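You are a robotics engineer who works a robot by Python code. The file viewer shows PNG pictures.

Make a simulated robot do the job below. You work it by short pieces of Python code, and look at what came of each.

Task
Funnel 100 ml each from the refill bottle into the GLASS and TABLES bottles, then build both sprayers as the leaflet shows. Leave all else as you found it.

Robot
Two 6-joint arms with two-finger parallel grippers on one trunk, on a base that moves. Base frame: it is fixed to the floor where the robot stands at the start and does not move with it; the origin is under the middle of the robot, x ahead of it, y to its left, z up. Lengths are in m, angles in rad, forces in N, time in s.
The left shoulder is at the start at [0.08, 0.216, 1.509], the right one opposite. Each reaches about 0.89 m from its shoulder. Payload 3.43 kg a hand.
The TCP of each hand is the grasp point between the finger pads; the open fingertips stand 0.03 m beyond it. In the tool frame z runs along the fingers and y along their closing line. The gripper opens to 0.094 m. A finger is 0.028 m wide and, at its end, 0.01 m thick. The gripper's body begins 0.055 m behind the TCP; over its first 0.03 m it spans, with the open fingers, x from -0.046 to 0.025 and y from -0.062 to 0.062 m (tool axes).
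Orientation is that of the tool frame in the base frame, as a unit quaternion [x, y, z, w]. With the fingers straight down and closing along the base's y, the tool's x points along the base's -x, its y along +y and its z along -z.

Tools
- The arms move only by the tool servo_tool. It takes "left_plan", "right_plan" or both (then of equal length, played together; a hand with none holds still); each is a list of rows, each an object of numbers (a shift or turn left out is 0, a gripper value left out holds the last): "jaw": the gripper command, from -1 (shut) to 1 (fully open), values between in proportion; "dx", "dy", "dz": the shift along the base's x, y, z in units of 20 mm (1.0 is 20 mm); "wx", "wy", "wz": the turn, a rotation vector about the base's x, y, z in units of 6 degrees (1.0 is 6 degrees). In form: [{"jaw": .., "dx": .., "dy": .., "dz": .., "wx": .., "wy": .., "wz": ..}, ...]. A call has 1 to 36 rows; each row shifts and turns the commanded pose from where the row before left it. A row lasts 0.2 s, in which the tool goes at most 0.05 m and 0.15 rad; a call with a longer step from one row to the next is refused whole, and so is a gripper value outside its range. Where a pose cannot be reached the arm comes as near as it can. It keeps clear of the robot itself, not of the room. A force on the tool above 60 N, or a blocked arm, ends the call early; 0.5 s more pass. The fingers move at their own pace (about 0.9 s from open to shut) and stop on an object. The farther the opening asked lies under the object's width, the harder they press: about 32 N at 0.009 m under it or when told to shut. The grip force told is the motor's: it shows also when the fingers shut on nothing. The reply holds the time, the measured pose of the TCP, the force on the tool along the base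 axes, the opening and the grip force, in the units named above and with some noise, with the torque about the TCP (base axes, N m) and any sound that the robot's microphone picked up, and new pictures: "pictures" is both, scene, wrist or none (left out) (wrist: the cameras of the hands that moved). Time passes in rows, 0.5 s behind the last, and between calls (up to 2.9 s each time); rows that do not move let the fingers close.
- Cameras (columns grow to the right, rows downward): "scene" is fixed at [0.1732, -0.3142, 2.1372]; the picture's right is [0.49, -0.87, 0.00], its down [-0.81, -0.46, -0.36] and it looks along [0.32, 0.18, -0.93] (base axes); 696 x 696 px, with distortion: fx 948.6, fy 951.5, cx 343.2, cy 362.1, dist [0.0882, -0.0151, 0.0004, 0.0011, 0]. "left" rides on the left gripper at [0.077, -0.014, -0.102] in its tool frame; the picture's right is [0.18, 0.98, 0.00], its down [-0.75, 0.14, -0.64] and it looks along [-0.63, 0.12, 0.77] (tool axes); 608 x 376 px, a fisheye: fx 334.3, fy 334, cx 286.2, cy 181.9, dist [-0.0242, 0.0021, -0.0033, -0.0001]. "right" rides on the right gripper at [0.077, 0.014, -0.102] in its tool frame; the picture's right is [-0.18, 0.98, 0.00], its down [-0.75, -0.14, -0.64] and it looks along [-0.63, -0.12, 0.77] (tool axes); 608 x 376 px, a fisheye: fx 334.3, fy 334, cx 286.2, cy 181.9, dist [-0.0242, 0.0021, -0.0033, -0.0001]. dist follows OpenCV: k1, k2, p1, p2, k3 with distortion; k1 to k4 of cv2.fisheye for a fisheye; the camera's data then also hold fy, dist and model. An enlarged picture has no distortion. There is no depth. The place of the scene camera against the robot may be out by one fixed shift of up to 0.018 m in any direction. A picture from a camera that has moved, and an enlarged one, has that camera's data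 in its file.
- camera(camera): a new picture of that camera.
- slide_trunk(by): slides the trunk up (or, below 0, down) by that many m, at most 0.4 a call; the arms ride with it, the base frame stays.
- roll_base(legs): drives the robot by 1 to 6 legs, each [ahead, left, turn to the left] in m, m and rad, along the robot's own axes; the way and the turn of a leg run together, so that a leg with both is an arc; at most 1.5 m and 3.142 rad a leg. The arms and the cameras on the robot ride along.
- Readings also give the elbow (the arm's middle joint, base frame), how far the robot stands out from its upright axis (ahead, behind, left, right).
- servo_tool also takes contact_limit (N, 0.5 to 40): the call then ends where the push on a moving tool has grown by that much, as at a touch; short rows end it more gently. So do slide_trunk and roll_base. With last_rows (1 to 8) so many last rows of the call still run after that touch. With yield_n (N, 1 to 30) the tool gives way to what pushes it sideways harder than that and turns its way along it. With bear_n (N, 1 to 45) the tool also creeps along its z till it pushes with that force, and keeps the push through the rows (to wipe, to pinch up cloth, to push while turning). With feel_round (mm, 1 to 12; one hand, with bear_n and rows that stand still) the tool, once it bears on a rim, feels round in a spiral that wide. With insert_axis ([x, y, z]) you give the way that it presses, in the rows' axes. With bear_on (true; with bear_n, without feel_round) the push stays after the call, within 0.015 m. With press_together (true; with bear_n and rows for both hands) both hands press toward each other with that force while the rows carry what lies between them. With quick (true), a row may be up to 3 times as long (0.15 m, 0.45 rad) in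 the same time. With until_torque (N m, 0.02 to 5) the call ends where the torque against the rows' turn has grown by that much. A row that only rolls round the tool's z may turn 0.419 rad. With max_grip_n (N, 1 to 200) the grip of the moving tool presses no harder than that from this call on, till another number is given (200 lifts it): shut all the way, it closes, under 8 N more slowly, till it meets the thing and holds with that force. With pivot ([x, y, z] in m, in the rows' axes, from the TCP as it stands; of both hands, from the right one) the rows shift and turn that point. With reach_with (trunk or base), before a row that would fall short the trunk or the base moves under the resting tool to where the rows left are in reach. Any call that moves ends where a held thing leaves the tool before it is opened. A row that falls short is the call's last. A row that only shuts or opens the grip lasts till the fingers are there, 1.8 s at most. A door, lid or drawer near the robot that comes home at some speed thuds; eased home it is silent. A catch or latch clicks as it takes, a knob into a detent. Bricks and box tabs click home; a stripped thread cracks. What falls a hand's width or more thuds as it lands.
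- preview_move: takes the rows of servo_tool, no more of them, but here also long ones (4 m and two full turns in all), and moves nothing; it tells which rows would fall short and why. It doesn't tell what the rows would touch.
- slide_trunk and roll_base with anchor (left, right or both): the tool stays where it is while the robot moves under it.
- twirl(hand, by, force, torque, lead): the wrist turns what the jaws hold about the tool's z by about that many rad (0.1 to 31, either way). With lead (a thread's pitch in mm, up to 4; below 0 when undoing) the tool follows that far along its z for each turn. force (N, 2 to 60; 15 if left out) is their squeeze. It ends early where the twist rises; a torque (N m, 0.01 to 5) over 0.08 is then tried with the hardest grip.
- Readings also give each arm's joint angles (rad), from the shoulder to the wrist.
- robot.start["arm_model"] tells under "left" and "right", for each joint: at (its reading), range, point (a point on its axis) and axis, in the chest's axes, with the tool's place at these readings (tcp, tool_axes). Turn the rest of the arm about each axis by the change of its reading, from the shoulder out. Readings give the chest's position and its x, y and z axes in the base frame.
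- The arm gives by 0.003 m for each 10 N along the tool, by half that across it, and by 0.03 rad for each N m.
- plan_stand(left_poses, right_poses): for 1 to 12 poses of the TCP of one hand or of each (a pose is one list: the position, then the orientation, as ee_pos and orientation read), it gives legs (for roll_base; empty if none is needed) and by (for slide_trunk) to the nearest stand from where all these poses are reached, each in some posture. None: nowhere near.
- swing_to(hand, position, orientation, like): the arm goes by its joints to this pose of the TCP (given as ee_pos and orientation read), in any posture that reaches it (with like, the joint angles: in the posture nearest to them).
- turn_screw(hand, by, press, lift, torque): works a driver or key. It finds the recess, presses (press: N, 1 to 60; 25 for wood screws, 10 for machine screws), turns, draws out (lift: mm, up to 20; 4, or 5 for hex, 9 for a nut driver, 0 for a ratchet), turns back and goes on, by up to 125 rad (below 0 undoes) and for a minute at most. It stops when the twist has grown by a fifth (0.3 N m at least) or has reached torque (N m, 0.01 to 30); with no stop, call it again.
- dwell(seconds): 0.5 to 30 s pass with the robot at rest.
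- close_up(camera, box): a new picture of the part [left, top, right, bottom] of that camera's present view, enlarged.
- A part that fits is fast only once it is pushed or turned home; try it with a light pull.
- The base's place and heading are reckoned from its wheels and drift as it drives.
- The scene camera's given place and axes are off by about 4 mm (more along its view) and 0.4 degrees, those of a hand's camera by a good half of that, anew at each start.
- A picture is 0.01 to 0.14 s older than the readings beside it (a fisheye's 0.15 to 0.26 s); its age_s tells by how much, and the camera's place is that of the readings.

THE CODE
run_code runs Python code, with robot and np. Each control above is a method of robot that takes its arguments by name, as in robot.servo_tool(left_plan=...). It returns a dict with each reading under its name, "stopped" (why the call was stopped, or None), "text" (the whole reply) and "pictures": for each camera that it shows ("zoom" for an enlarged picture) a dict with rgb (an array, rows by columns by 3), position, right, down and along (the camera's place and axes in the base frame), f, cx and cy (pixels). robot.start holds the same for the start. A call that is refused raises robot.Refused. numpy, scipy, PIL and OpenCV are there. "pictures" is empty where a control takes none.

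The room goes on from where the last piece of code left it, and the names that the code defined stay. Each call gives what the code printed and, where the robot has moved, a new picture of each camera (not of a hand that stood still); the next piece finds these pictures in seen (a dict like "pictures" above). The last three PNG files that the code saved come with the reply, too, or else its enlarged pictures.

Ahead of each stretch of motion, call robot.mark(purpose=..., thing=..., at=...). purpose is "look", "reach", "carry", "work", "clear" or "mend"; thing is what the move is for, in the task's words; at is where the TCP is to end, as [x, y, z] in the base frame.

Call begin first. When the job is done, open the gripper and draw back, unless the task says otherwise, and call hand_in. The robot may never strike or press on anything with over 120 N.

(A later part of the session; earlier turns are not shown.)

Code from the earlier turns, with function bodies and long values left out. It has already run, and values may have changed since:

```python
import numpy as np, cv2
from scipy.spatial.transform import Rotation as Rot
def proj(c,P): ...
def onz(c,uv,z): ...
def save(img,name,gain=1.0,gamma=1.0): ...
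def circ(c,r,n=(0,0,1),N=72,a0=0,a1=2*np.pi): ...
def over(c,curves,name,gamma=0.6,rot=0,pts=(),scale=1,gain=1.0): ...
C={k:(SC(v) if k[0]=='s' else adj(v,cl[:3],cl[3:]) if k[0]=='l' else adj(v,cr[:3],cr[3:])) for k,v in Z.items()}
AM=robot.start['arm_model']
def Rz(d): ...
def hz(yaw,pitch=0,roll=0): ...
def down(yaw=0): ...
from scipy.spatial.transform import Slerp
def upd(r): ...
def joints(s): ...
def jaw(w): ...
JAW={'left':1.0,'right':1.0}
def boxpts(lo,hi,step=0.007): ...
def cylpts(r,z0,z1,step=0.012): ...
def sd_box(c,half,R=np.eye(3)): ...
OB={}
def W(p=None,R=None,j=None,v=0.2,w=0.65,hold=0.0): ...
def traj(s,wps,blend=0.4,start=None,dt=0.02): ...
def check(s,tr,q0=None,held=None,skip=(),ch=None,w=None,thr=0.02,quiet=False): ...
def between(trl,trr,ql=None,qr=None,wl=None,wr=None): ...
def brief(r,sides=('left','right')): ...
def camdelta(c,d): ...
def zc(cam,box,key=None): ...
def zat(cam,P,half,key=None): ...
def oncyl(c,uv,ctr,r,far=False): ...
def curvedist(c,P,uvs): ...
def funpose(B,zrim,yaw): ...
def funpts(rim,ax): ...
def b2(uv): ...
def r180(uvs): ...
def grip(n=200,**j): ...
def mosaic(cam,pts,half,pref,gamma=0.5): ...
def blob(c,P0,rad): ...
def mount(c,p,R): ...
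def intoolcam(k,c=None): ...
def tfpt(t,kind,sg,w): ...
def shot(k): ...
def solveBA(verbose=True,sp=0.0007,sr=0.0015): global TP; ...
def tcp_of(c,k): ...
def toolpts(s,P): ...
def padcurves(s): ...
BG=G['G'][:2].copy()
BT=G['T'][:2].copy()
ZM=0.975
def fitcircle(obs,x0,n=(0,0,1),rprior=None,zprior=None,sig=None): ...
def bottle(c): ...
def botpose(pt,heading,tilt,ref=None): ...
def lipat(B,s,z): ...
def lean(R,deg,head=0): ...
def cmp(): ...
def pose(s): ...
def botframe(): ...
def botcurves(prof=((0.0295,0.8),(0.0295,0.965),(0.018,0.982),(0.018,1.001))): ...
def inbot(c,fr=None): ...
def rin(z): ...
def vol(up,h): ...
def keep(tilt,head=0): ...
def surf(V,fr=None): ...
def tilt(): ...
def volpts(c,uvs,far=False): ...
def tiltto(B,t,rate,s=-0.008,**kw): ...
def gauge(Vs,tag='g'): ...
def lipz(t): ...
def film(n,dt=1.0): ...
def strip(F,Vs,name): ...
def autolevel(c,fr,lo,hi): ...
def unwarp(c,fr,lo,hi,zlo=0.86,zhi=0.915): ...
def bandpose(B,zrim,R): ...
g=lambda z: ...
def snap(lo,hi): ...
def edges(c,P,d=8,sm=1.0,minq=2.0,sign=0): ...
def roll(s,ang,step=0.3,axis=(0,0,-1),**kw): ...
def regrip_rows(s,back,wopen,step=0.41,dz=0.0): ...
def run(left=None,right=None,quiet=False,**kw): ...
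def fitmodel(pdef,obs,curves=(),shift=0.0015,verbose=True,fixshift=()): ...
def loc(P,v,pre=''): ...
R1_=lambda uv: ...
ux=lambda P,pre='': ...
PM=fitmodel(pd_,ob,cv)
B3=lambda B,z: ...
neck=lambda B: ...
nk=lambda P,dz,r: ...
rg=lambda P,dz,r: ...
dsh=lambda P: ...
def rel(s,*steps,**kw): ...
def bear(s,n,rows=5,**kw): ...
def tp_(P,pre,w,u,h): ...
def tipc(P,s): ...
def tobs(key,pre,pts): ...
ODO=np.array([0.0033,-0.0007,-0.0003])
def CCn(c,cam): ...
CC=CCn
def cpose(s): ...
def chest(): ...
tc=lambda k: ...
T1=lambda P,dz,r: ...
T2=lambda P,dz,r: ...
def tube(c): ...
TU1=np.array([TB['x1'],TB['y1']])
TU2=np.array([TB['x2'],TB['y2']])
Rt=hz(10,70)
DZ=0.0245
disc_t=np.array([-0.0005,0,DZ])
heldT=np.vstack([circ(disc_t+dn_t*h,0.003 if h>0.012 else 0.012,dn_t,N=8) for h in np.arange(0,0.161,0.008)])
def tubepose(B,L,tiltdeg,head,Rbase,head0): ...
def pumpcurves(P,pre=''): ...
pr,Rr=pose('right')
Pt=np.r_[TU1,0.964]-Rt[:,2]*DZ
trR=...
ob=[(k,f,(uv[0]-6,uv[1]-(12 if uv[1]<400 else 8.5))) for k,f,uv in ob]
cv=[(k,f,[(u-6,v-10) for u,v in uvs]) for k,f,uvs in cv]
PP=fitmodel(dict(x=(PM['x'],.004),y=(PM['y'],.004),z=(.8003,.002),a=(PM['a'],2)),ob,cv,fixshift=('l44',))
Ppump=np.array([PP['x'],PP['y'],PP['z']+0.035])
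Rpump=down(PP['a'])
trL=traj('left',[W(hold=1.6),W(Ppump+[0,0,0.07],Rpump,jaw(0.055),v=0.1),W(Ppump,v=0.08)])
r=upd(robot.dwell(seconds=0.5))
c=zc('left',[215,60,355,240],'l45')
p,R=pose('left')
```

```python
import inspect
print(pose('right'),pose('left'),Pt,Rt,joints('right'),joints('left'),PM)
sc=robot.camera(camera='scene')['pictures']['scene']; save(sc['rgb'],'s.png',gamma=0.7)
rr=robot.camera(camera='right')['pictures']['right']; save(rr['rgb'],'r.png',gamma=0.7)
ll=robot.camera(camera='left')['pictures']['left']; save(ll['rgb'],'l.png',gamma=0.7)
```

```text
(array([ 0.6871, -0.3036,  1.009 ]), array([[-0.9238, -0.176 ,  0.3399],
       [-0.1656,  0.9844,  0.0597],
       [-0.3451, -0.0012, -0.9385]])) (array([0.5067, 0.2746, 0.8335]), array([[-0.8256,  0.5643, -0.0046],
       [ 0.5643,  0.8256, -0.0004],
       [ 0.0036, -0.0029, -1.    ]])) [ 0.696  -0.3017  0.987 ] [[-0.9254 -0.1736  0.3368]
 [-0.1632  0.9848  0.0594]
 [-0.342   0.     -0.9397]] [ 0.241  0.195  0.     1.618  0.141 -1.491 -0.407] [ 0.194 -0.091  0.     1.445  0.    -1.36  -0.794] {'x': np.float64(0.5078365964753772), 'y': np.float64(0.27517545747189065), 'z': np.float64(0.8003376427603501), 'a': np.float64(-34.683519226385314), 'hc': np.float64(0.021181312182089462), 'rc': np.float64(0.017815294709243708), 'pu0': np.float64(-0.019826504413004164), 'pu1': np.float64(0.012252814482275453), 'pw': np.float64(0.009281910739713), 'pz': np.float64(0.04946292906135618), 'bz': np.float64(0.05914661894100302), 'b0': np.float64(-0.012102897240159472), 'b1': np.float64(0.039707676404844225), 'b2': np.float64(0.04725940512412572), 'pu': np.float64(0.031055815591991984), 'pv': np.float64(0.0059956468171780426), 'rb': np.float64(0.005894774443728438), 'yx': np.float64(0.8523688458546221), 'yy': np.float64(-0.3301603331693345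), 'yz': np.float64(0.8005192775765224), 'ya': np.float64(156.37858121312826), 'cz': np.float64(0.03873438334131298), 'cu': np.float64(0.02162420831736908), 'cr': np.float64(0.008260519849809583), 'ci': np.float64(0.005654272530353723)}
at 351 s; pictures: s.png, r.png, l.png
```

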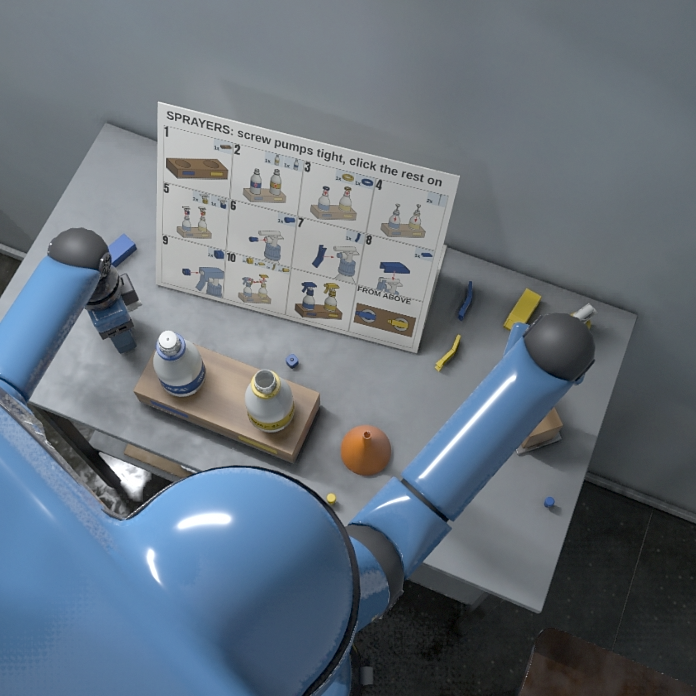

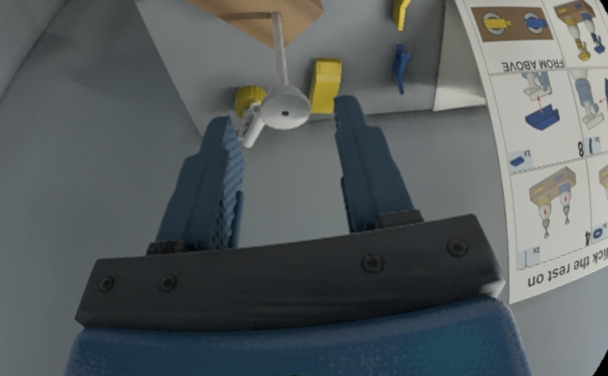

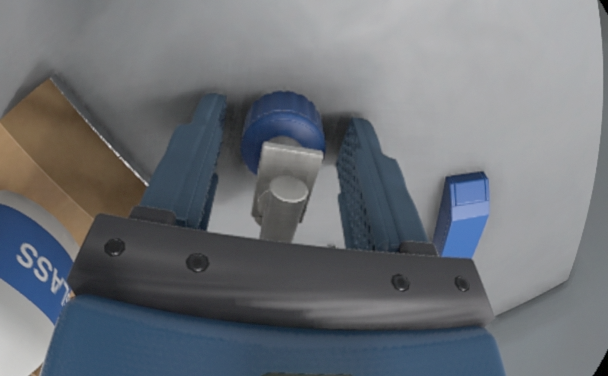

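```python
c=zat('right',[*TU1[:2],0.964],45,'r46')
over(c,[circ([*TU1[:2],0.964],0.0125),circ([*TU1[:2],0.964],0.002)]+padcurves('right'),'a.png')
print(TU1,TU2,c['rgb'].shape)
```

```text
[ 0.7042 -0.3003] [ 0.6731 -0.3411] (608, 608, 3)
at 351 s; pictures: a.png
```

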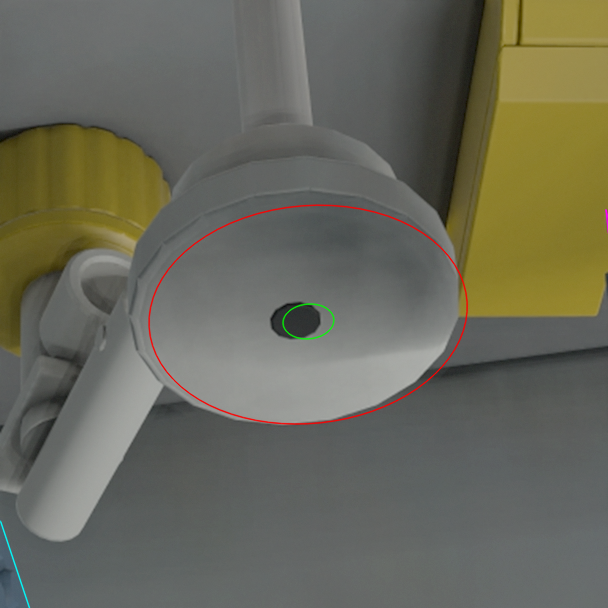

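```python
dcen=onz(c,(296,320),0.964); p,R=pose('right'); Pt=dcen-R@disc_t; print(dcen,Pt,Pt-p)
robot.mark(purpose='reach',thing='second tube',at=Pt.tolist())
r=rel('right',(Pt-p,0.06),contact_limit=4)
c=zat('right',dcen,70,'r47')
over(c,[circ(dcen,0.0126),circ(dcen,0.002)]+padcurves('right'),'a.png')
```

```text
[ 0.704  -0.3012  0.964 ] [ 0.6952 -0.3028  0.9868] [ 0.0081  0.0009 -0.0221]
right p [ 0.6983 -0.3042  0.9873] F [-0.8, -0.1, 0.1] T [0.0, -0.01, -0.02] w 0.0446 g 0.0 q [ 0.24  0.21  0.    1.53  0.14 -1.42 -0.41]
t 352.3 stopped: None | right joints allow a turn about the tool's z of: [3.316, -2.443] | chest [0.1303, -0.0004, 1.5085]
   right err mm [-0.2  0.6  1.2] deg [0.14 0.01 0.05]
at 352 s; pictures: scene, right, a.png
```

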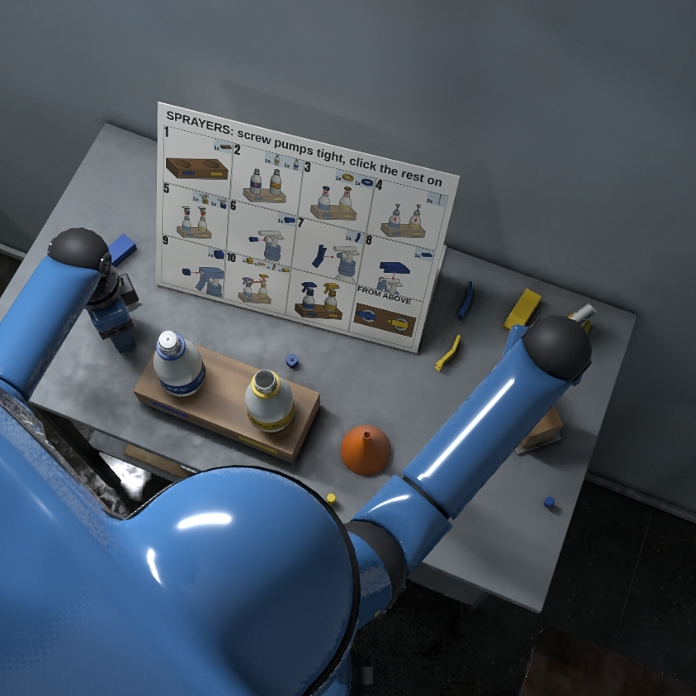

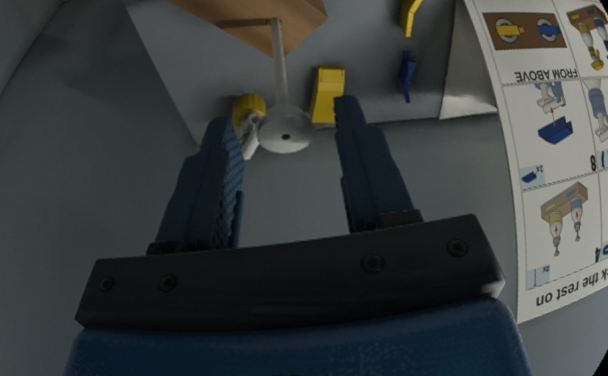

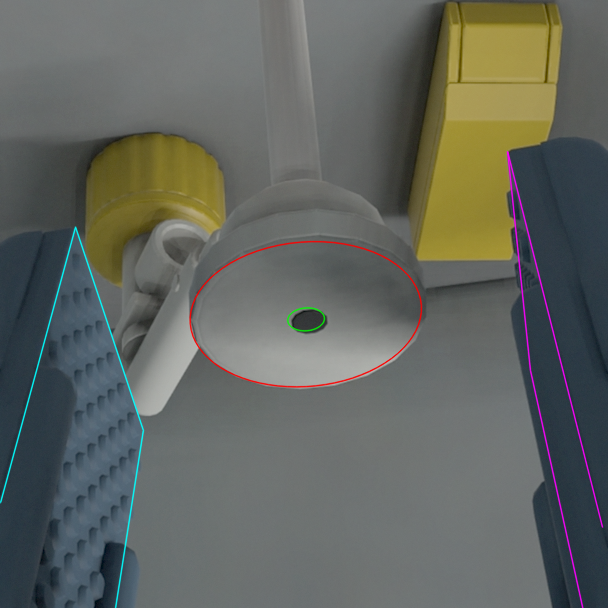

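```python
robot.mark(purpose='reach',thing='second tube',at=Pt.tolist())
r=grip(n=15,right=-1)
p,R=pose('right'); Rr0=R.copy(); dn_t=R.T@np.array([0,0,-1.]); print(p,dn_t)
c=zat('right',dcen,70,'r48')
over(c,[circ(dcen,0.0126),circ(dcen,0.002)]+padcurves('right'),'a.png')
```

```text
right p [ 0.6985 -0.3045  0.9869] F [-0.3, -0.6, 0.7] T [0.03, 0.0, -0.03] w 0.0231 g 13.9 q [ 0.24  0.21  0.    1.53  0.14 -1.42 -0.41]
t 354.2 stopped: None | right joints allow a turn about the tool's z of: [3.316, -2.443] | chest [0.1301, -0.0002, 1.5085]
[ 0.6953 -0.3025  0.9876] [ 0.346  -0.0018  0.9382]
at 354 s; pictures: scene, right, a.png
```

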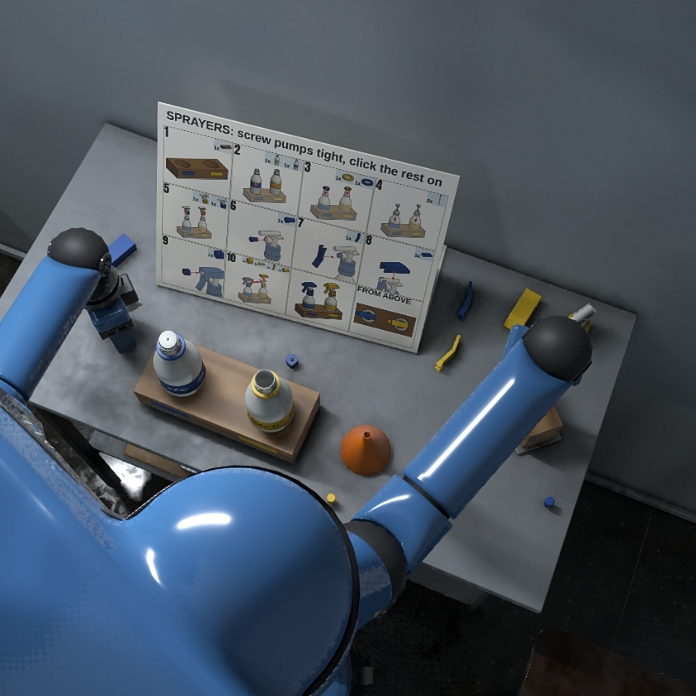

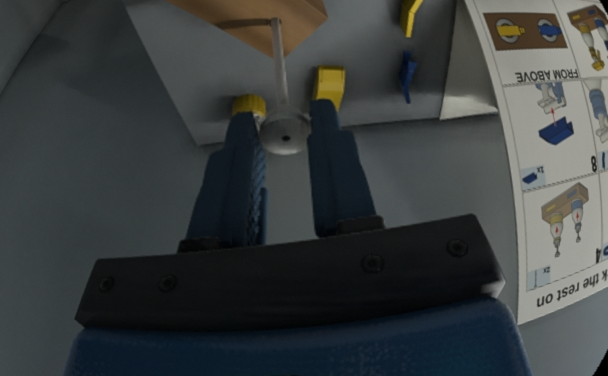

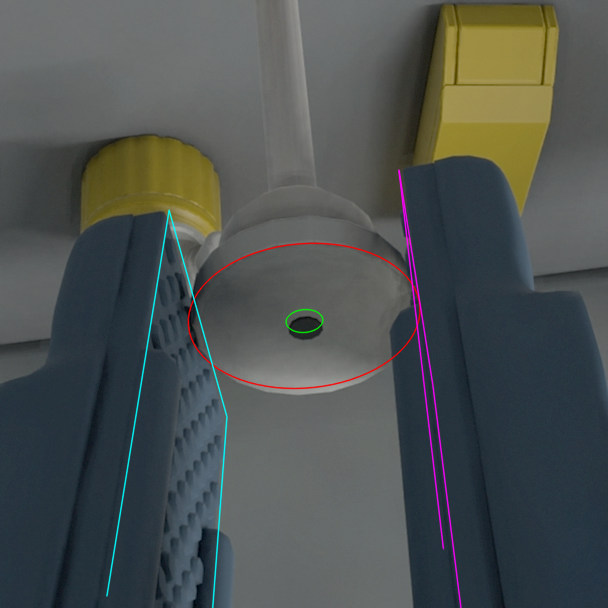

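```python
p,R=pose('right')
OB.pop('tube1',None)
for hd in (25,36):
    Pa,Ra=tubepose(BT,0.172,10,hd,Rr0,10)
    P1=p+[0,0,0.085]
    tr=traj('right',[W(P1,v=0.12),W((P1+Pa)/2+[0,0,0.025],Slerp([0,1],Rot.from_matrix([R,Ra]))(0.5).as_matrix(),v=0.2),W(Pa+[0,0,0.004],Ra,v=0.2),W(Pa,Ra,v=0.05)],blend=0.3)
    print(hd,Pa); qs=check('right',tr,held=heldT,w=0.023,thr=0.03)
    tr2=traj('right',[W(*tubepose(BT,L,t,hd,Rr0,10),v=0.08) for L,t in((0.13,9),(0.08,3),(0.045,0),(0.019,0))],start=(Pa,Ra))
    check('right',tr2,q0=qs[-1],w=0.023,thr=0.03)
    between([(*pose('left'),JAW['left'])],tr)
```

```text
25 [ 0.4618 -0.0199  1.1653]
right rows 16 ikerr 0.0000@13 margin 0.03 max dq 0.15 q_end [-0.75 -0.19  0.    2.54 -0.16 -1.84  0.23]
   near: [('held', 'holder', np.float64(-25.4), 2), ('held', 'table', np.float64(4.8), 0), ('held', 'tables', np.float64(11.4), 16)]
right rows 12 ikerr 0.0000@3 margin 0.03 max dq 0.05 q_end [-0.68 -0.18  0.    2.07 -0.08 -1.54  0.23]
   near: [('fing', 'tables', np.float64(9.1), 12)]
   between arms (np.float64(0.2231), 16, 'arm', 'body')
36 [ 0.466  -0.0269  1.1653]
right rows 15 ikerr 0.0000@11 margin 0.02 max dq 0.14 q_end [-0.62 -0.2   0.    2.55  0.01 -1.82 -0.01]
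   near: [('held', 'holder', np.float64(-25.4), 2), ('held', 'table', np.float64(4.8), 0), ('held', 'tables', np.float64(11.4), 15)]
right rows 12 ikerr 0.0000@3 margin 0.02 max dq 0.06 q_end [-0.62 -0.18  0.    2.07  0.   -1.53 -0.01]
   near: [('fing', 'tables', np.float64(9.1), 12)]
   between arms (np.float64(0.2382), 15, 'arm', 'fing')
at 354 s; pictures: none, as the robot has not moved
```

```python
hd=25
Pa,Ra=tubepose(BT,0.172,10,hd,Rr0,10); P1=p+[0,0,0.085]
tr=traj('right',[W(P1,v=0.12),W((P1+Pa)/2+[0,0,0.025],Slerp([0,1],Rot.from_matrix([R,Ra]))(0.5).as_matrix(),v=0.2),W(Pa+[0,0,0.004],Ra,v=0.2),W(Pa,Ra,v=0.05,hold=0.3)],blend=0.3)
robot.mark(purpose='carry',thing='second tube',at=Pa.tolist())
r=run(right=tr)
c=zat('right',[*BT,ZM],35,'r49')
pp,RR=pose('right'); axis=pp+(disc_t+np.outer([0,0.16],dn_t))@RR.T
over(c,neck(BT)+[axis],'a.png')
s_=zat('scene',[*BT,ZM],50,'s49'); over(s_,neck(BT)+[axis],'b.png')
```

```text
right p [ 0.4665 -0.023   1.1631] F [-0.8, -0.3, 0.3] T [0.0, -0.04, 0.02] w 0.0227 g 13.2 q [-0.74 -0.19  0.    2.53 -0.15 -1.84  0.23]
t 357.9 stopped: None | right joints allow a turn about the tool's z of: [2.793, -3.142] | chest [0.13, -0.0004, 1.5085]
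   right err mm [-0.2 -0.6 -1.1] deg [ 0.15  0.3  -0.15]
at 358 s; pictures: scene, right, a.png, b.png
```

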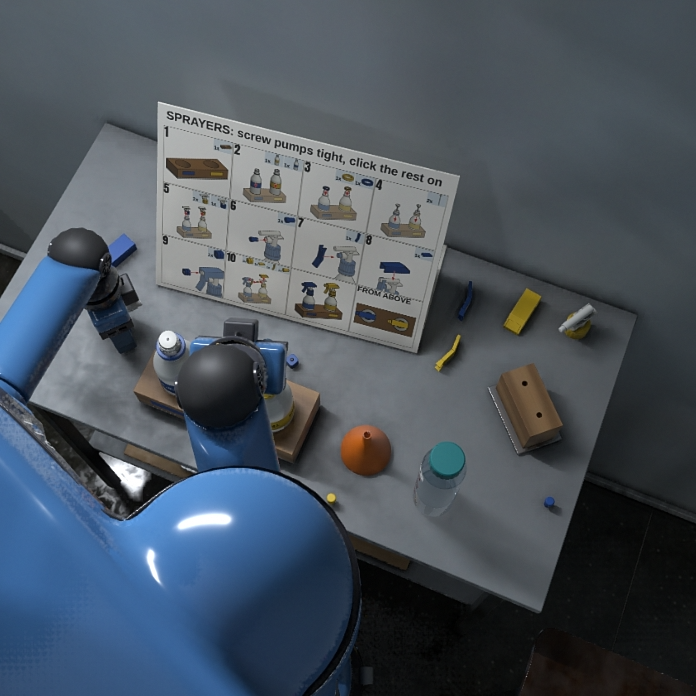

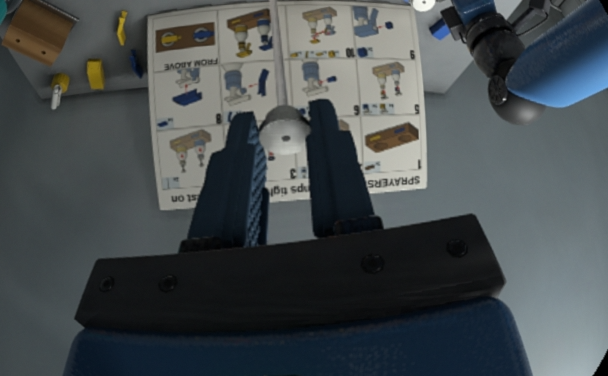

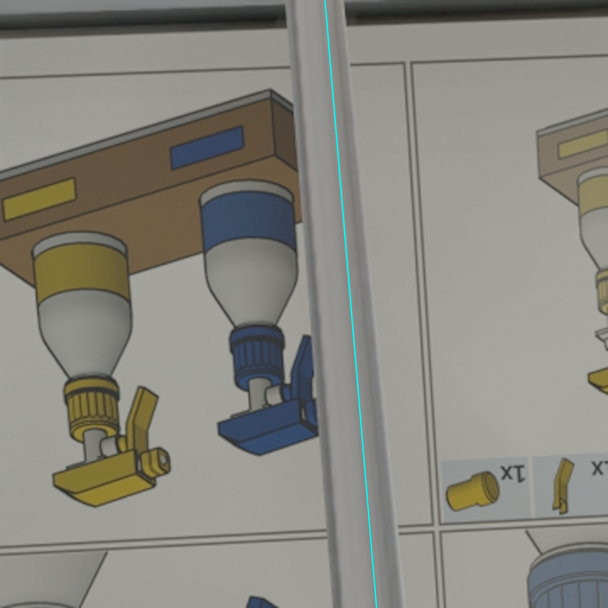

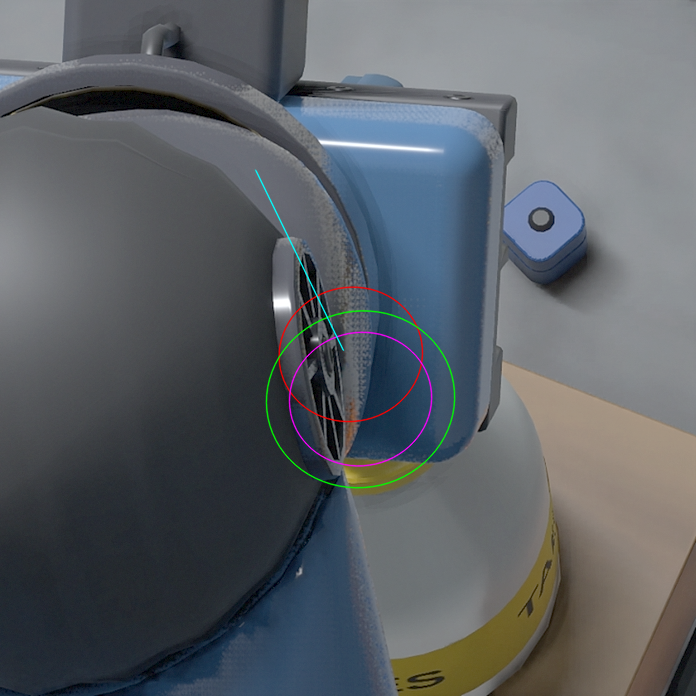

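```python
dnow=pp+RR@disc_t
c=zat('right',dnow,70,'r50')
over(c,[circ(dnow,0.0126,RR@dn_t),circ(dnow+RR@dn_t*0.004,0.0126,RR@dn_t),axis]+padcurves('right'),'a.png')
c8=C['r48']; p8,R8=tcp_of(c8,'right'); p8=p8-ODO; d8=p8+R8@disc_t
over(c8,[circ(d8,0.0126,R8@dn_t),circ(d8+R8@dn_t*0.004,0.0126,R8@dn_t),p8+(disc_t+np.outer([0,0.16],dn_t))@R8.T],'b.png')
ll=CC(robot.camera(camera='left')['pictures']['left'],'left'); print(proj(ll,[*BT,ZM]))
```

```text
[[-57.1336 403.4889]]
at 358 s; pictures: a.png, b.png
```

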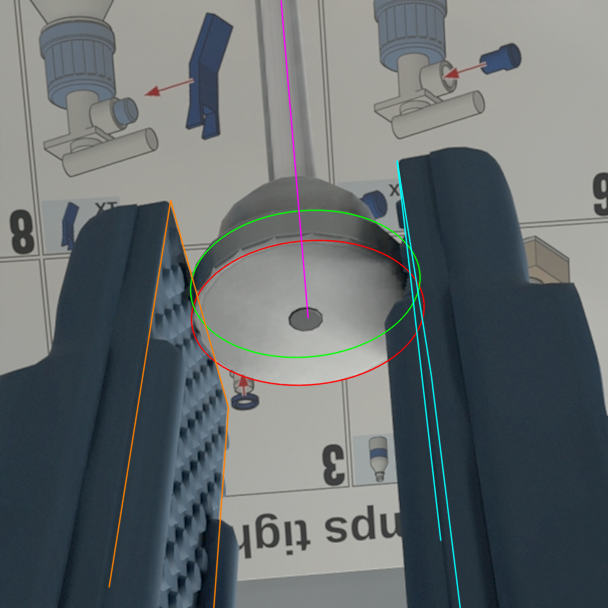

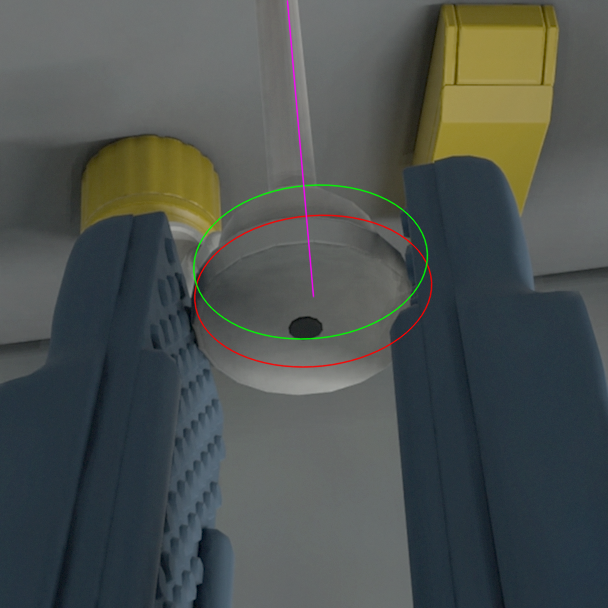

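```python
Pe,Re=tubepose(BT,0.024,0,hd,Rr0,10)
robot.mark(purpose='carry',thing='second tube',at=Pe.tolist())
tr=traj('right',[W(*tubepose(BT,0.15,9.5,hd,Rr0,10),v=0.05)])
r=run(right=tr,contact_limit=2.5)
if not r['stopped']:
    tr=traj('right',[W(*tubepose(BT,L,t,hd,Rr0,10),v=v) for L,t,v in((0.13,9,.1),(0.08,3,.1),(0.045,0,.08))]+[W(Pe,Re,v=0.06,hold=0.3)])
    r=run(right=tr)
pp,RR=pose('right'); dnow=pp+RR@disc_t; print(dnow,BT)
c=zat('right',[*BT,ZM+0.005],70,'r51')
over(c,neck(BT)+[circ(dnow,0.0126,RR@dn_t)],'a.png')
```

```text
right p [ 0.4705 -0.0176  1.1442] F [0.3, 0.3, -0.1] T [0.03, 0.02, -0.02] w 0.0227 g 13.4 q [-0.74 -0.21  0.    2.48 -0.16 -1.76  0.24]
t 359.5 stopped: None | right joints allow a turn about the tool's z of: [2.618, -3.142] | chest [0.13, -0.0003, 1.5085]
   right err mm [0.2 1.1 1.1] deg [-0.25 -0.24 -0.06]
right p [ 0.4964 -0.0078  1.0209] F [-1.2, -0.6, 0.5] T [0.01, -0.03, -0.02] w 0.0227 g 14.1 q [-0.67 -0.18  0.    2.08 -0.08 -1.56  0.22]
t 362.0 stopped: None | right joints allow a turn about the tool's z of: [2.793, -3.142] | chest [0.1301, -0.0002, 1.5085]
   right err mm [ 1.3 -0.5  0.2] deg [-0.18  0.05  0.13]
[ 0.5017 -0.0024  0.9992] [ 0.5004 -0.0018]
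at 362 s; pictures: scene, right, a.png
```

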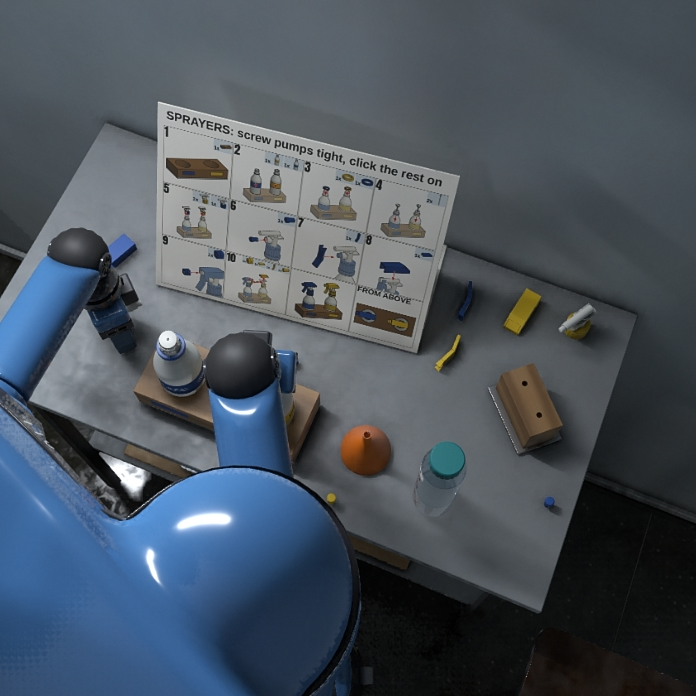

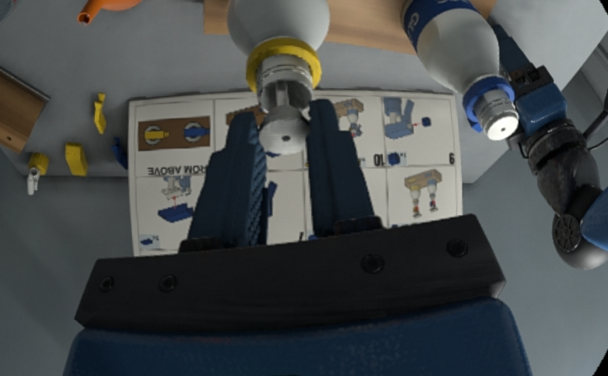

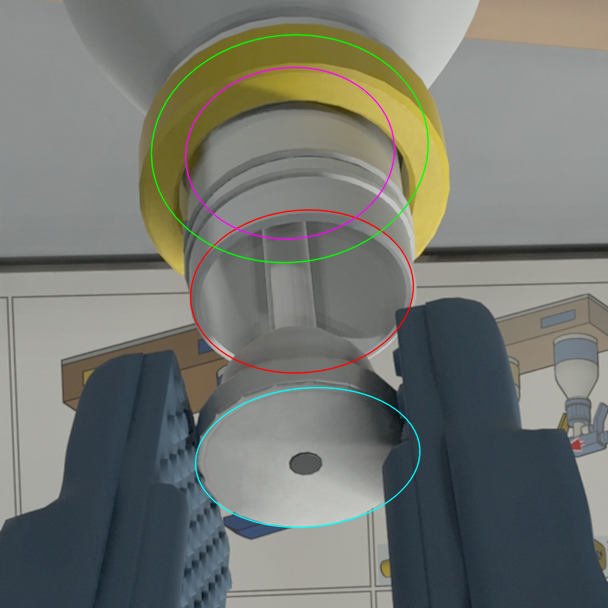

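```python
robot.mark(purpose='carry',thing='second tube',at=(pp+[-0.001,0.0005,-0.011]).tolist())
r=rel('right',([-0.001,0.0005,-0.0105],0.03),contact_limit=3)
robot.mark(purpose='clear',thing='second tube',at=pose('right')[0].tolist())
r=grip(right=jaw(0.045))
c=zat('right',[*BT,ZM],70,'r52')
over(c,neck(BT)+[circ([*BT,0.978],0.0126)],'a.png')
print(inspect.getclosurevars(OB['wall']).nonlocals)
```

```text
right p [ 0.4958 -0.0069  1.0112] F [0.2, 1.1, 0.6] T [-0.03, 0.0, 0.03] w 0.0227 g 13.2 q [-0.68 -0.18  0.    2.05 -0.08 -1.53  0.23]
t 362.8 stopped: None | right joints allow a turn about the tool's z of: [2.793, -3.142] | chest [0.1301, -0.0002, 1.5085]
   right err mm [-1.7  0.   0.3] deg [ 0.01  0.04 -0.04]
right p [ 0.4959 -0.0068  1.0109] F [0.0, 0.7, -0.3] T [-0.03, -0.04, -0.01] w 0.0449 g 0.1 q [-0.68 -0.18  0.    2.05 -0.08 -1.53  0.23]
t 363.6 stopped: None | right joints allow a turn about the tool's z of: [2.793, -3.142] | chest [0.13, -0.0002, 1.5085]
{'R': array([[ 0.993 , -0.1184,  0.    ],
       [ 0.1184,  0.993 ,  0.    ],
       [ 0.    ,  0.    ,  1.    ]]), 'c': array([1.  , 0.05, 1.  ]), 'half': array([0.1, 2. , 1. ])}
at 364 s; pictures: scene, right, a.png
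```

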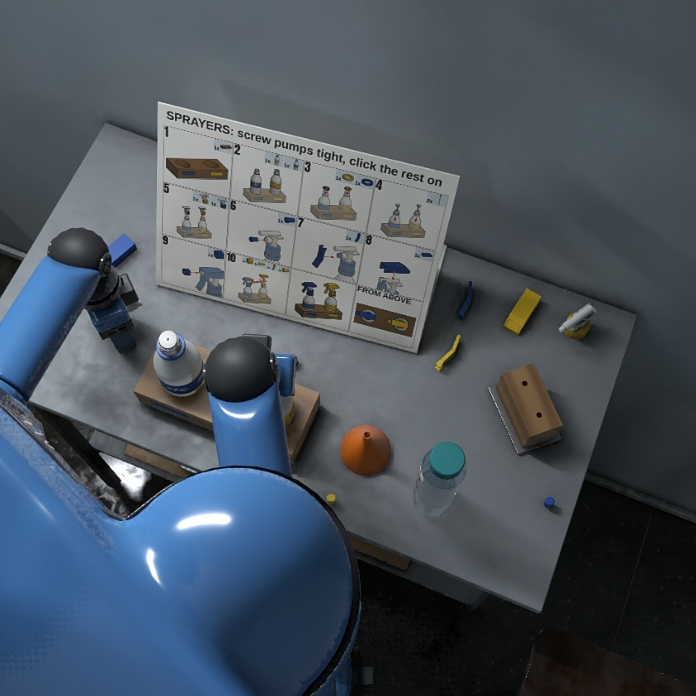

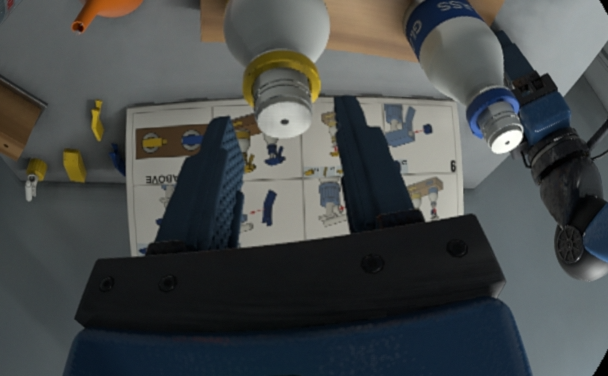

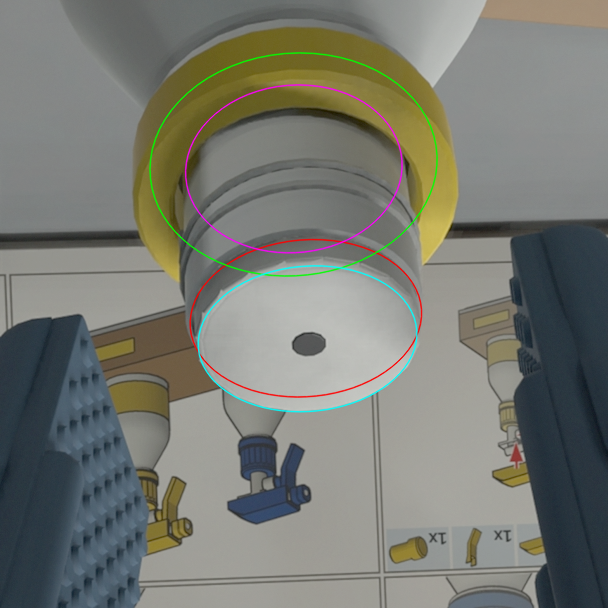

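```python
c=zat('right',[*BG,ZM],40,'r53')
over(c,neck(BG)+[circ([*BG,0.978],0.0126)],'a.png')
sc=CC(robot.camera(camera='scene')['pictures']['scene'],'scene')
for uv in [(590,492),(696,522),(0,256),(20,260)]: print(onz(sc,uv,0.0))
for uv in [(635,315),(106,124),(541,611)]: print(onz(sc,uv,0.8))
s_=zat('scene',[*BG,ZM],25,'s53'); over(s_,neck(BG)+[circ([*BG,0.978],0.0126)],'b.png')
print(np.array(AM['left']['range']),np.array(AM['right']['range']))
```

```text
[ 0.9023 -0.5423  0.    ]
[ 0.9557 -0.7734  0.    ]
[0.7325 0.9916 0.    ]
[0.7476 0.9423 0.    ]
[ 0.9169 -0.3997  0.8   ]
[0.8078 0.5033 0.8   ]
[ 0.4457 -0.4597  0.8   ]
[[-1.8675  1.8675]
 [-1.1519  2.1642]
 [ 0.      0.    ]
 [ 0.0349  2.5656]
 [-2.8623  2.8623]
 [-2.0071  2.0071]
 [-3.002   3.002 ]] [[-1.8675  1.8675]
 [-1.1519  2.1642]
 [ 0.      0.    ]
 [ 0.0349  2.5656]
 [-2.8623  2.8623]
 [-2.0071  2.0071]
 [-3.002   3.002 ]]
at 364 s; pictures: a.png, b.png
```

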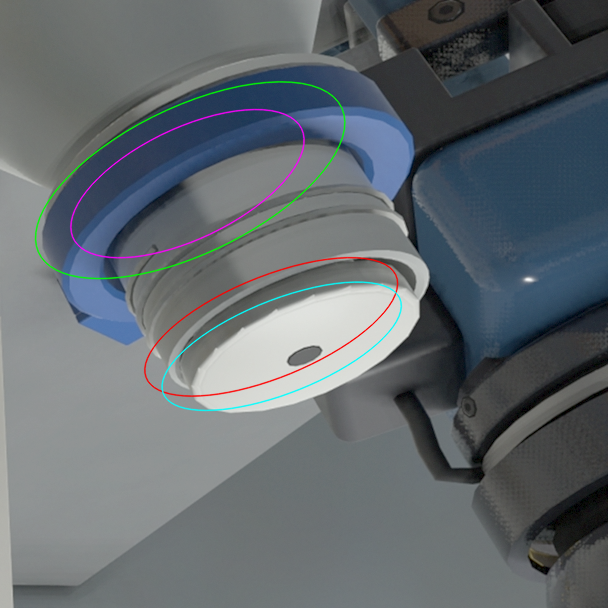

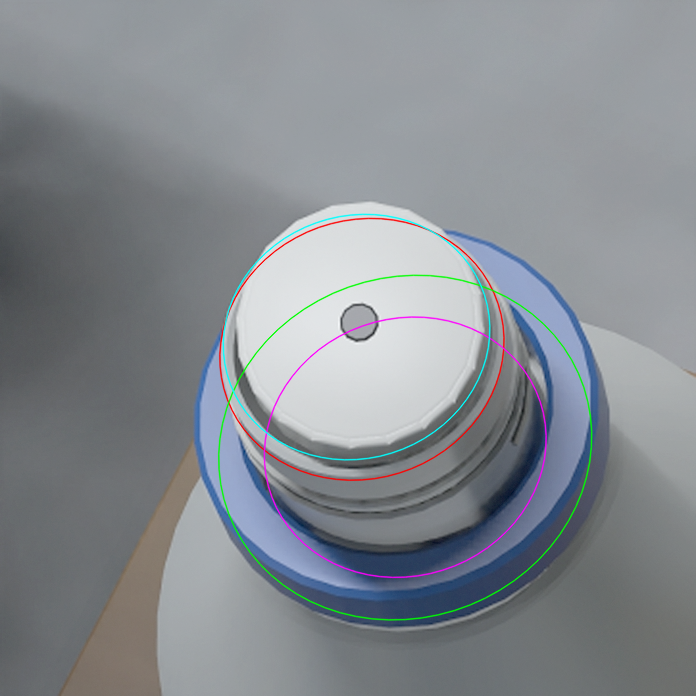

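```python
a=zc('scene',[560,440,696,576],'s54'); save(a['rgb'],'a.png',gamma=0.6)
b=zc('scene',[530,250,666,386],'s55'); save(b['rgb'],'b.png',gamma=0.7)
c=zc('scene',[0,100,180,280],'s56'); save(c['rgb'],'c.png',gamma=0.6)
```

```text
at 364 s; pictures: a.png, b.png, c.png
```

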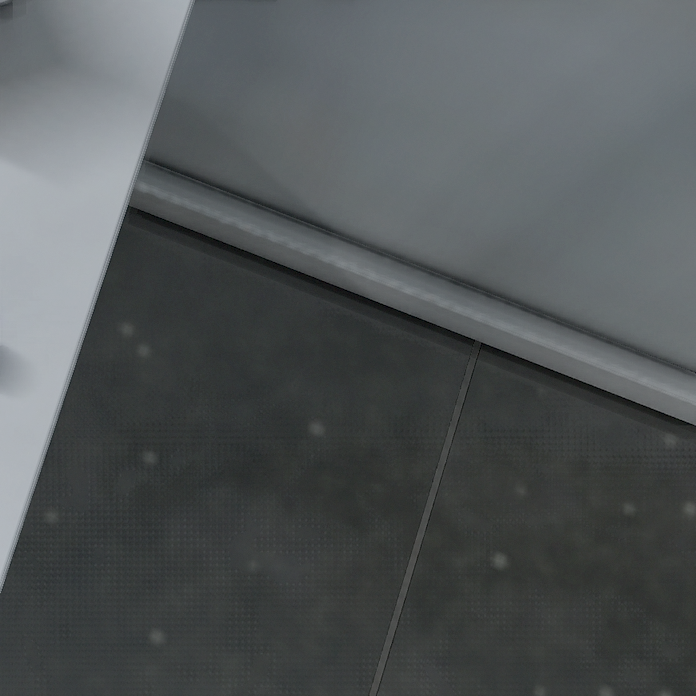

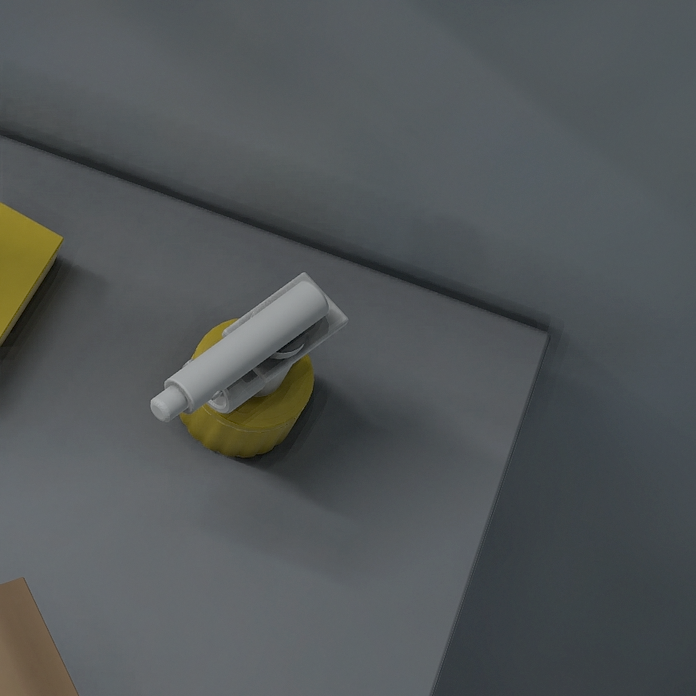

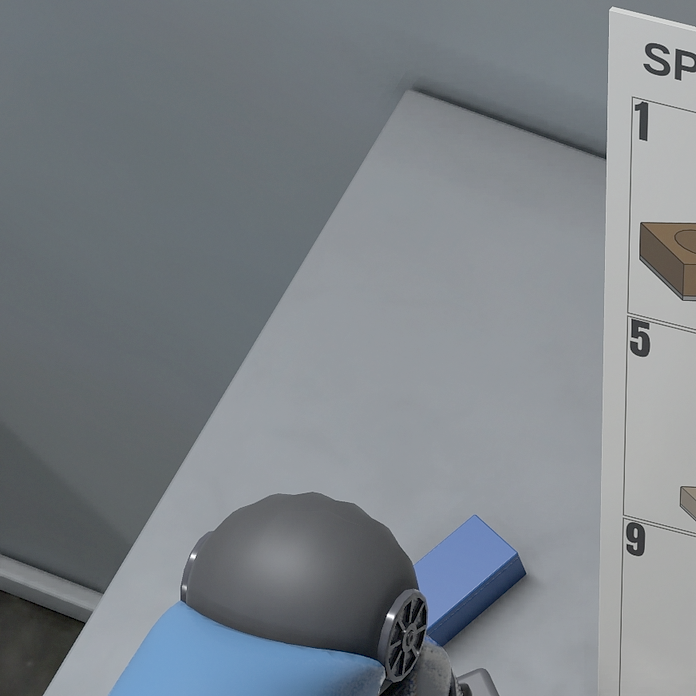

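```python
e0=np.array([0.9169,-0.3997]); e1=np.array([0.8078,0.5033]); ang=np.degrees(np.arctan2(*(e1-e0)[::-1]))-90; nW=Rz(ang)[:,0]
OB['wall']=sd_box(np.r_[(e0+e1)/2,1.0]+nW*0.1,[0.1,2,1],Rz(ang)); print(ang)
p,R=pose('left'); robot.mark(purpose='reach',thing='blue pump',at=p.tolist())
r=grip(n=200,left=-1)
p,R=pose('left'); print(p,R,PP)
c=zat('left',[PP['x'],PP['y'],0.83],75,'l57')
over(c,pumpcurves(PP)+padcurves('left'),'a.png')
```

```text
6.889055737569748
left p [0.5113 0.2742 0.8349] F [-0.1, 0.2, -0.2] T [-0.01, -0.01, 0.0] w 0.0344 g 31.8 q [ 0.19 -0.09  0.    1.45 -0.   -1.35 -0.79]
t 365.1 stopped: None | left joints allow a turn about the tool's z of: [2.094, -3.665] | chest [0.1301, -0.0002, 1.5085]
[0.5073 0.2747 0.8339] [[-0.8249  0.5653 -0.0002]
 [ 0.5652  0.8249  0.0034]
 [ 0.0021  0.0027 -1.    ]] {'x': np.float64(0.5072892154155934), 'y': np.float64(0.2743068705167747), 'z': np.float64(0.799101879495137), 'a': np.float64(-34.30546571028444)}
at 365 s; pictures: scene, left, a.png
```

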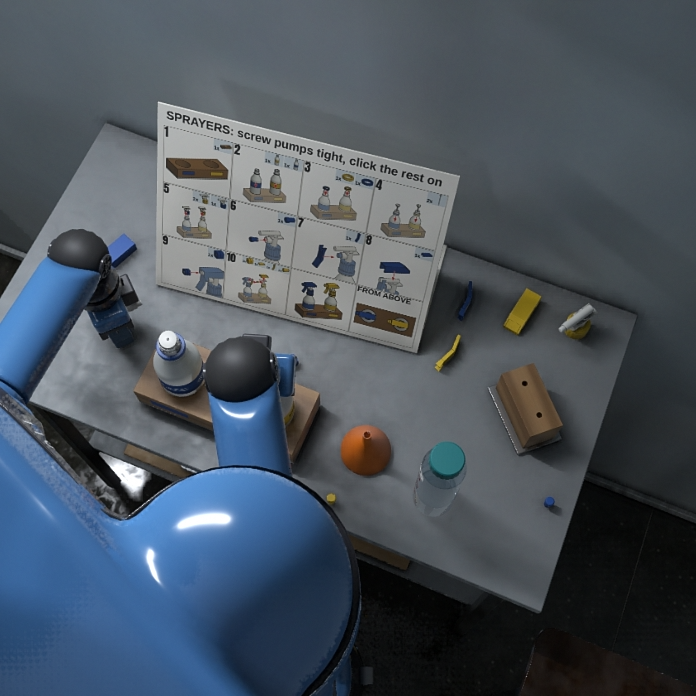

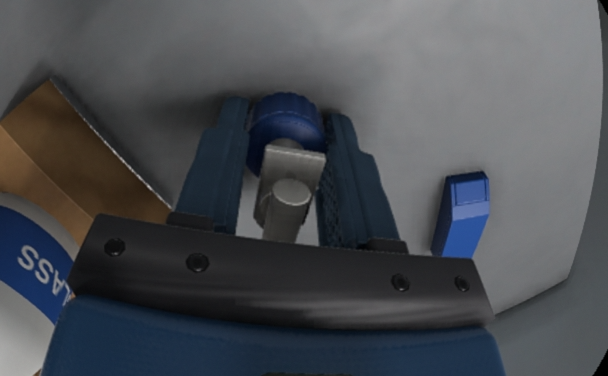

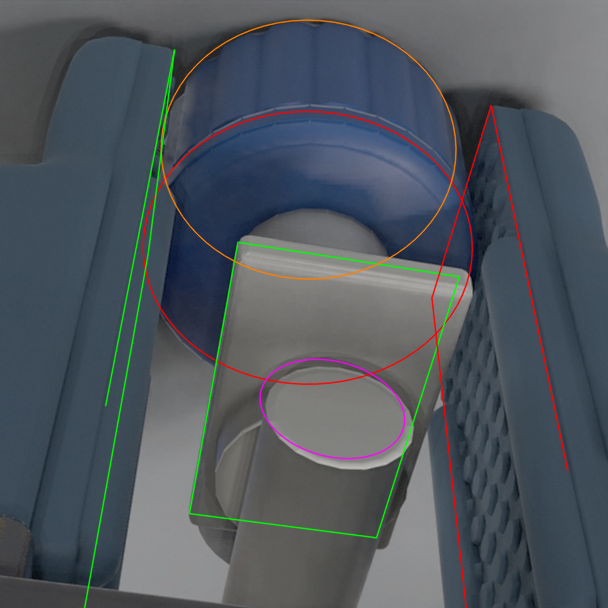

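```python
pL,RL=pose('left'); pR,RR=pose('right')
col_t=np.array([0.0,0.0,0.0348])
def pumppts():
    P=np.vstack([cylpts(0.0178,0,0.022,0.006),cylpts(0.008,0.022,0.05,0.006),boxpts([-0.02,-0.0093,0.046],[0.0123,0.0093,0.05],0.005),boxpts([-0.012,-0.0059,0.053],[0.0473,0.0059,0.065],0.005),boxpts([0,-0.008,0.030],[0.0216,0.008,0.047],0.005)])
    return P
PPT=pumppts(); heldP=col_t+PPT*[-1,1,-1]
OB.pop('bpump',None)
Pg=np.r_[BG,0.978+0.010+col_t[2]]
for yw in (140,146):
    Rm=lambda f: down(-34.3+f*(yw+34.3))
    trL=traj('left',[W(pL+[0,0,0.03],v=0.12),W(pL+[0.0,0.0,0.12],Rm(0.15),v=0.2,w=0.7),W([0.503,0.255,1.035],Rm(0.4),w=0.7),W([0.49,0.17,1.04],Rm(0.75),w=0.7),W(Pg+[0,0,0.006],Rm(0.97),w=0.7),W(Pg,Rm(1),v=0.05,hold=0.3)])
    qL=check('left',trL,held=heldP,w=0.035,thr=0.03)
Psb=np.array([0.55,-0.13,1.05]); Rsb=hz(20,70)
trR=traj('right',[W(pR-RR[:,2]*0.03,v=0.1),W(Psb,Rsb,j=jaw(0.06),v=0.15)])
check('right',trR,thr=0.03); between(trL,trR,wl=0.035)
cR=dict(CC(robot.camera(camera='right')['pictures']['right'],'right'))
def camat(s,p,R):
    c=dict(CC(robot.camera(camera=s)['pictures'][s],s)); p0,R0=pose(s); D=R@R0.T
    c['position']=p+D@(np.array(c['position'])-p0)
    for k in('right','down','along'): c[k]=D@np.array(c[k])
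    return c
print(proj(camat('right',Psb,Rsb),[[*BG,ZM],[*BG,0.9]]))
```

```text
left rows 27 ikerr 0.0000@25 margin 0.00 max dq 0.18 q_end [-0.28 -0.16  0.    2.11 -0.   -1.95  2.72]
   near: [('held', 'table', np.float64(-0.9), 0), ('fing', 'table', np.float64(3.8), 0), ('held', 'glass', np.float64(13.5), 26), ('fing', 'glass', np.float64(18.1), 26)]
left rows 28 ikerr 0.0000@26 margin 0.00 max dq 0.17 q_end [-0.28 -0.16  0.    2.11 -0.   -1.95  2.83]
   near: [('held', 'table', np.float64(-0.9), 0), ('fing', 'table', np.float64(3.8), 0), ('held', 'glass', np.float64(13.5), 27), ('fing', 'glass', np.float64(18.1), 27)]
right rows 9 ikerr 0.0000@7 margin 0.36 max dq 0.09 q_end [-0.22 -0.16  0.    2.15  0.05 -1.65 -0.12]
   near: [('fing', 'tables', np.float64(10.6), 0)]
   between arms (np.float64(0.1424), 22, 'cam', 'body')
[[611.4662  68.8723]
 [566.1653  14.6165]]
at 365 s; pictures: none, as the robot has not moved
```

```python
yw=146; Rm=lambda f: down(-34.3+f*(yw+34.3))
trL=traj('left',[W(pL+[0,0,0.03],v=0.12),W(pL+[0.0,0.0,0.12],Rm(0.15),v=0.2,w=0.7),W([0.505,0.26,1.028],Rm(0.4),w=0.7),W([0.492,0.175,1.029],Rm(0.75),w=0.7),W(Pg+[0,0,0.004],Rm(0.97),w=0.7),W(Pg,Rm(1),v=0.05,hold=0.3)])
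qL=check('left',trL,held=heldP,w=0.035,thr=0.03)
for Psb,Rsb in [(np.array([0.55,-0.10,1.04]),hz(40,70)),(np.array([0.56,-0.10,1.03]),hz(50,70))]:
    trR=traj('right',[W(pR-RR[:,2]*0.03,v=0.1),W(Psb,Rsb,j=jaw(0.06),v=0.12)])
    qR=check('right',trR,thr=0.03); between(trL,trR,wl=0.035)
    print(proj(camat('right',Psb,Rsb),[[*BG,ZM],[*BG,0.9]]))
    sw=[(np.r_[BG,1.0],down(y),1.0) for y in range(146,-180,-20)]
    between(sw,[trR[-1]],ql=qL[-1],qr=qR[-1])
```

```text
left rows 28 ikerr 0.0000@0 margin 0.04 max dq 0.17 q_end [-0.28 -0.16  0.    2.11 -0.   -1.95  2.83]
   near: [('held', 'table', np.float64(-0.9), 0), ('fing', 'table', np.float64(3.8), 0), ('held', 'glass', np.float64(13.5), 27), ('fing', 'glass', np.float64(18.1), 27)]
right rows 9 ikerr 0.0000@6 margin 0.36 max dq 0.13 q_end [-0.24 -0.13  0.    2.09  0.15 -1.65 -0.42]
   near: [('fing', 'tables', np.float64(10.6), 0)]
   between arms (np.float64(0.124), 22, 'cam', 'body')
[[551.5088 133.8653]
 [516.6421  74.5209]]
   between arms (np.float64(0.0886), 3, 'cam', 'body')
right rows 9 ikerr 0.0000@6 margin 0.35 max dq 0.17 q_end [-0.2  -0.09  0.    2.02  0.22 -1.65 -0.63]
   near: [('fing', 'tables', np.float64(10.6), 0)]
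   between arms (np.float64(0.131), 22, 'cam', 'body')
[[532.4562 163.7669]
 [502.2965 102.9588]]
   between arms (np.float64(0.0947), 3, 'cam', 'body')
at 365 s; pictures: none, as the robot has not moved
```

```python
Psb,Rsb=np.array([0.55,-0.10,1.04]),hz(40,70)
trR=traj('right',[W(pR-RR[:,2]*0.03,v=0.1),W(Psb,Rsb,j=jaw(0.06),v=0.12)])
robot.mark(purpose='carry',thing='blue pump',at=Pg.tolist())
r=run(left=trL,right=trR)
def pumpnow(s,col=None,flip=False):
    p,R=pose(s); b=p+R@(col_t if col is None else col); u=-R[:,0]*(-1 if flip else 1)
    return dict(x=b[0],y=b[1],z=b[2],a=np.degrees(np.arctan2(u[1],u[0])))
PN=pumpnow('left'); print(PN)
c=zat('left',[*BG,ZM],70,'l58'); over(c,neck(BG)+pumpcurves(PN),'a.png')
c=zat('right',[*BG,ZM+0.01],36,'r58'); over(c,neck(BG)+pumpcurves(PN),'b.png')
```

```text
left p [0.4877 0.1347 1.0238] F [0.1, 0.5, -0.3] T [0.01, 0.02, 0.0] w 0.0344 g 31.7 q [-0.28 -0.16  0.    2.11  0.   -1.95  2.83]
right p [ 0.5552 -0.1024  1.0384] F [0.0, 0.0, -0.1] T [0.01, -0.02, -0.03] w 0.0598 g 0.0 q [-0.23 -0.13  0.    2.09  0.16 -1.65 -0.43]
t 371.0 stopped: None | left joints allow a turn about the tool's z of: [5.76, -0.175] / right joints allow a turn about the tool's z of: [3.316, -2.443] | chest [0.1303, -0.0004, 1.5085]
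   left err mm [-0.8  0.7 -0.6] deg [-0.07  0.06  0.06]
   right err mm [ 2.1 -0.7  0.2] deg [ 0.25  0.03 -0.16]
{'x': np.float64(0.4829140521269669), 'y': np.float64(0.13754687012926367), 'z': np.float64(0.9873837610518579), 'a': np.float64(146.06078013612637)}
at 371 s; pictures: scene, right, left, a.png, b.png
```

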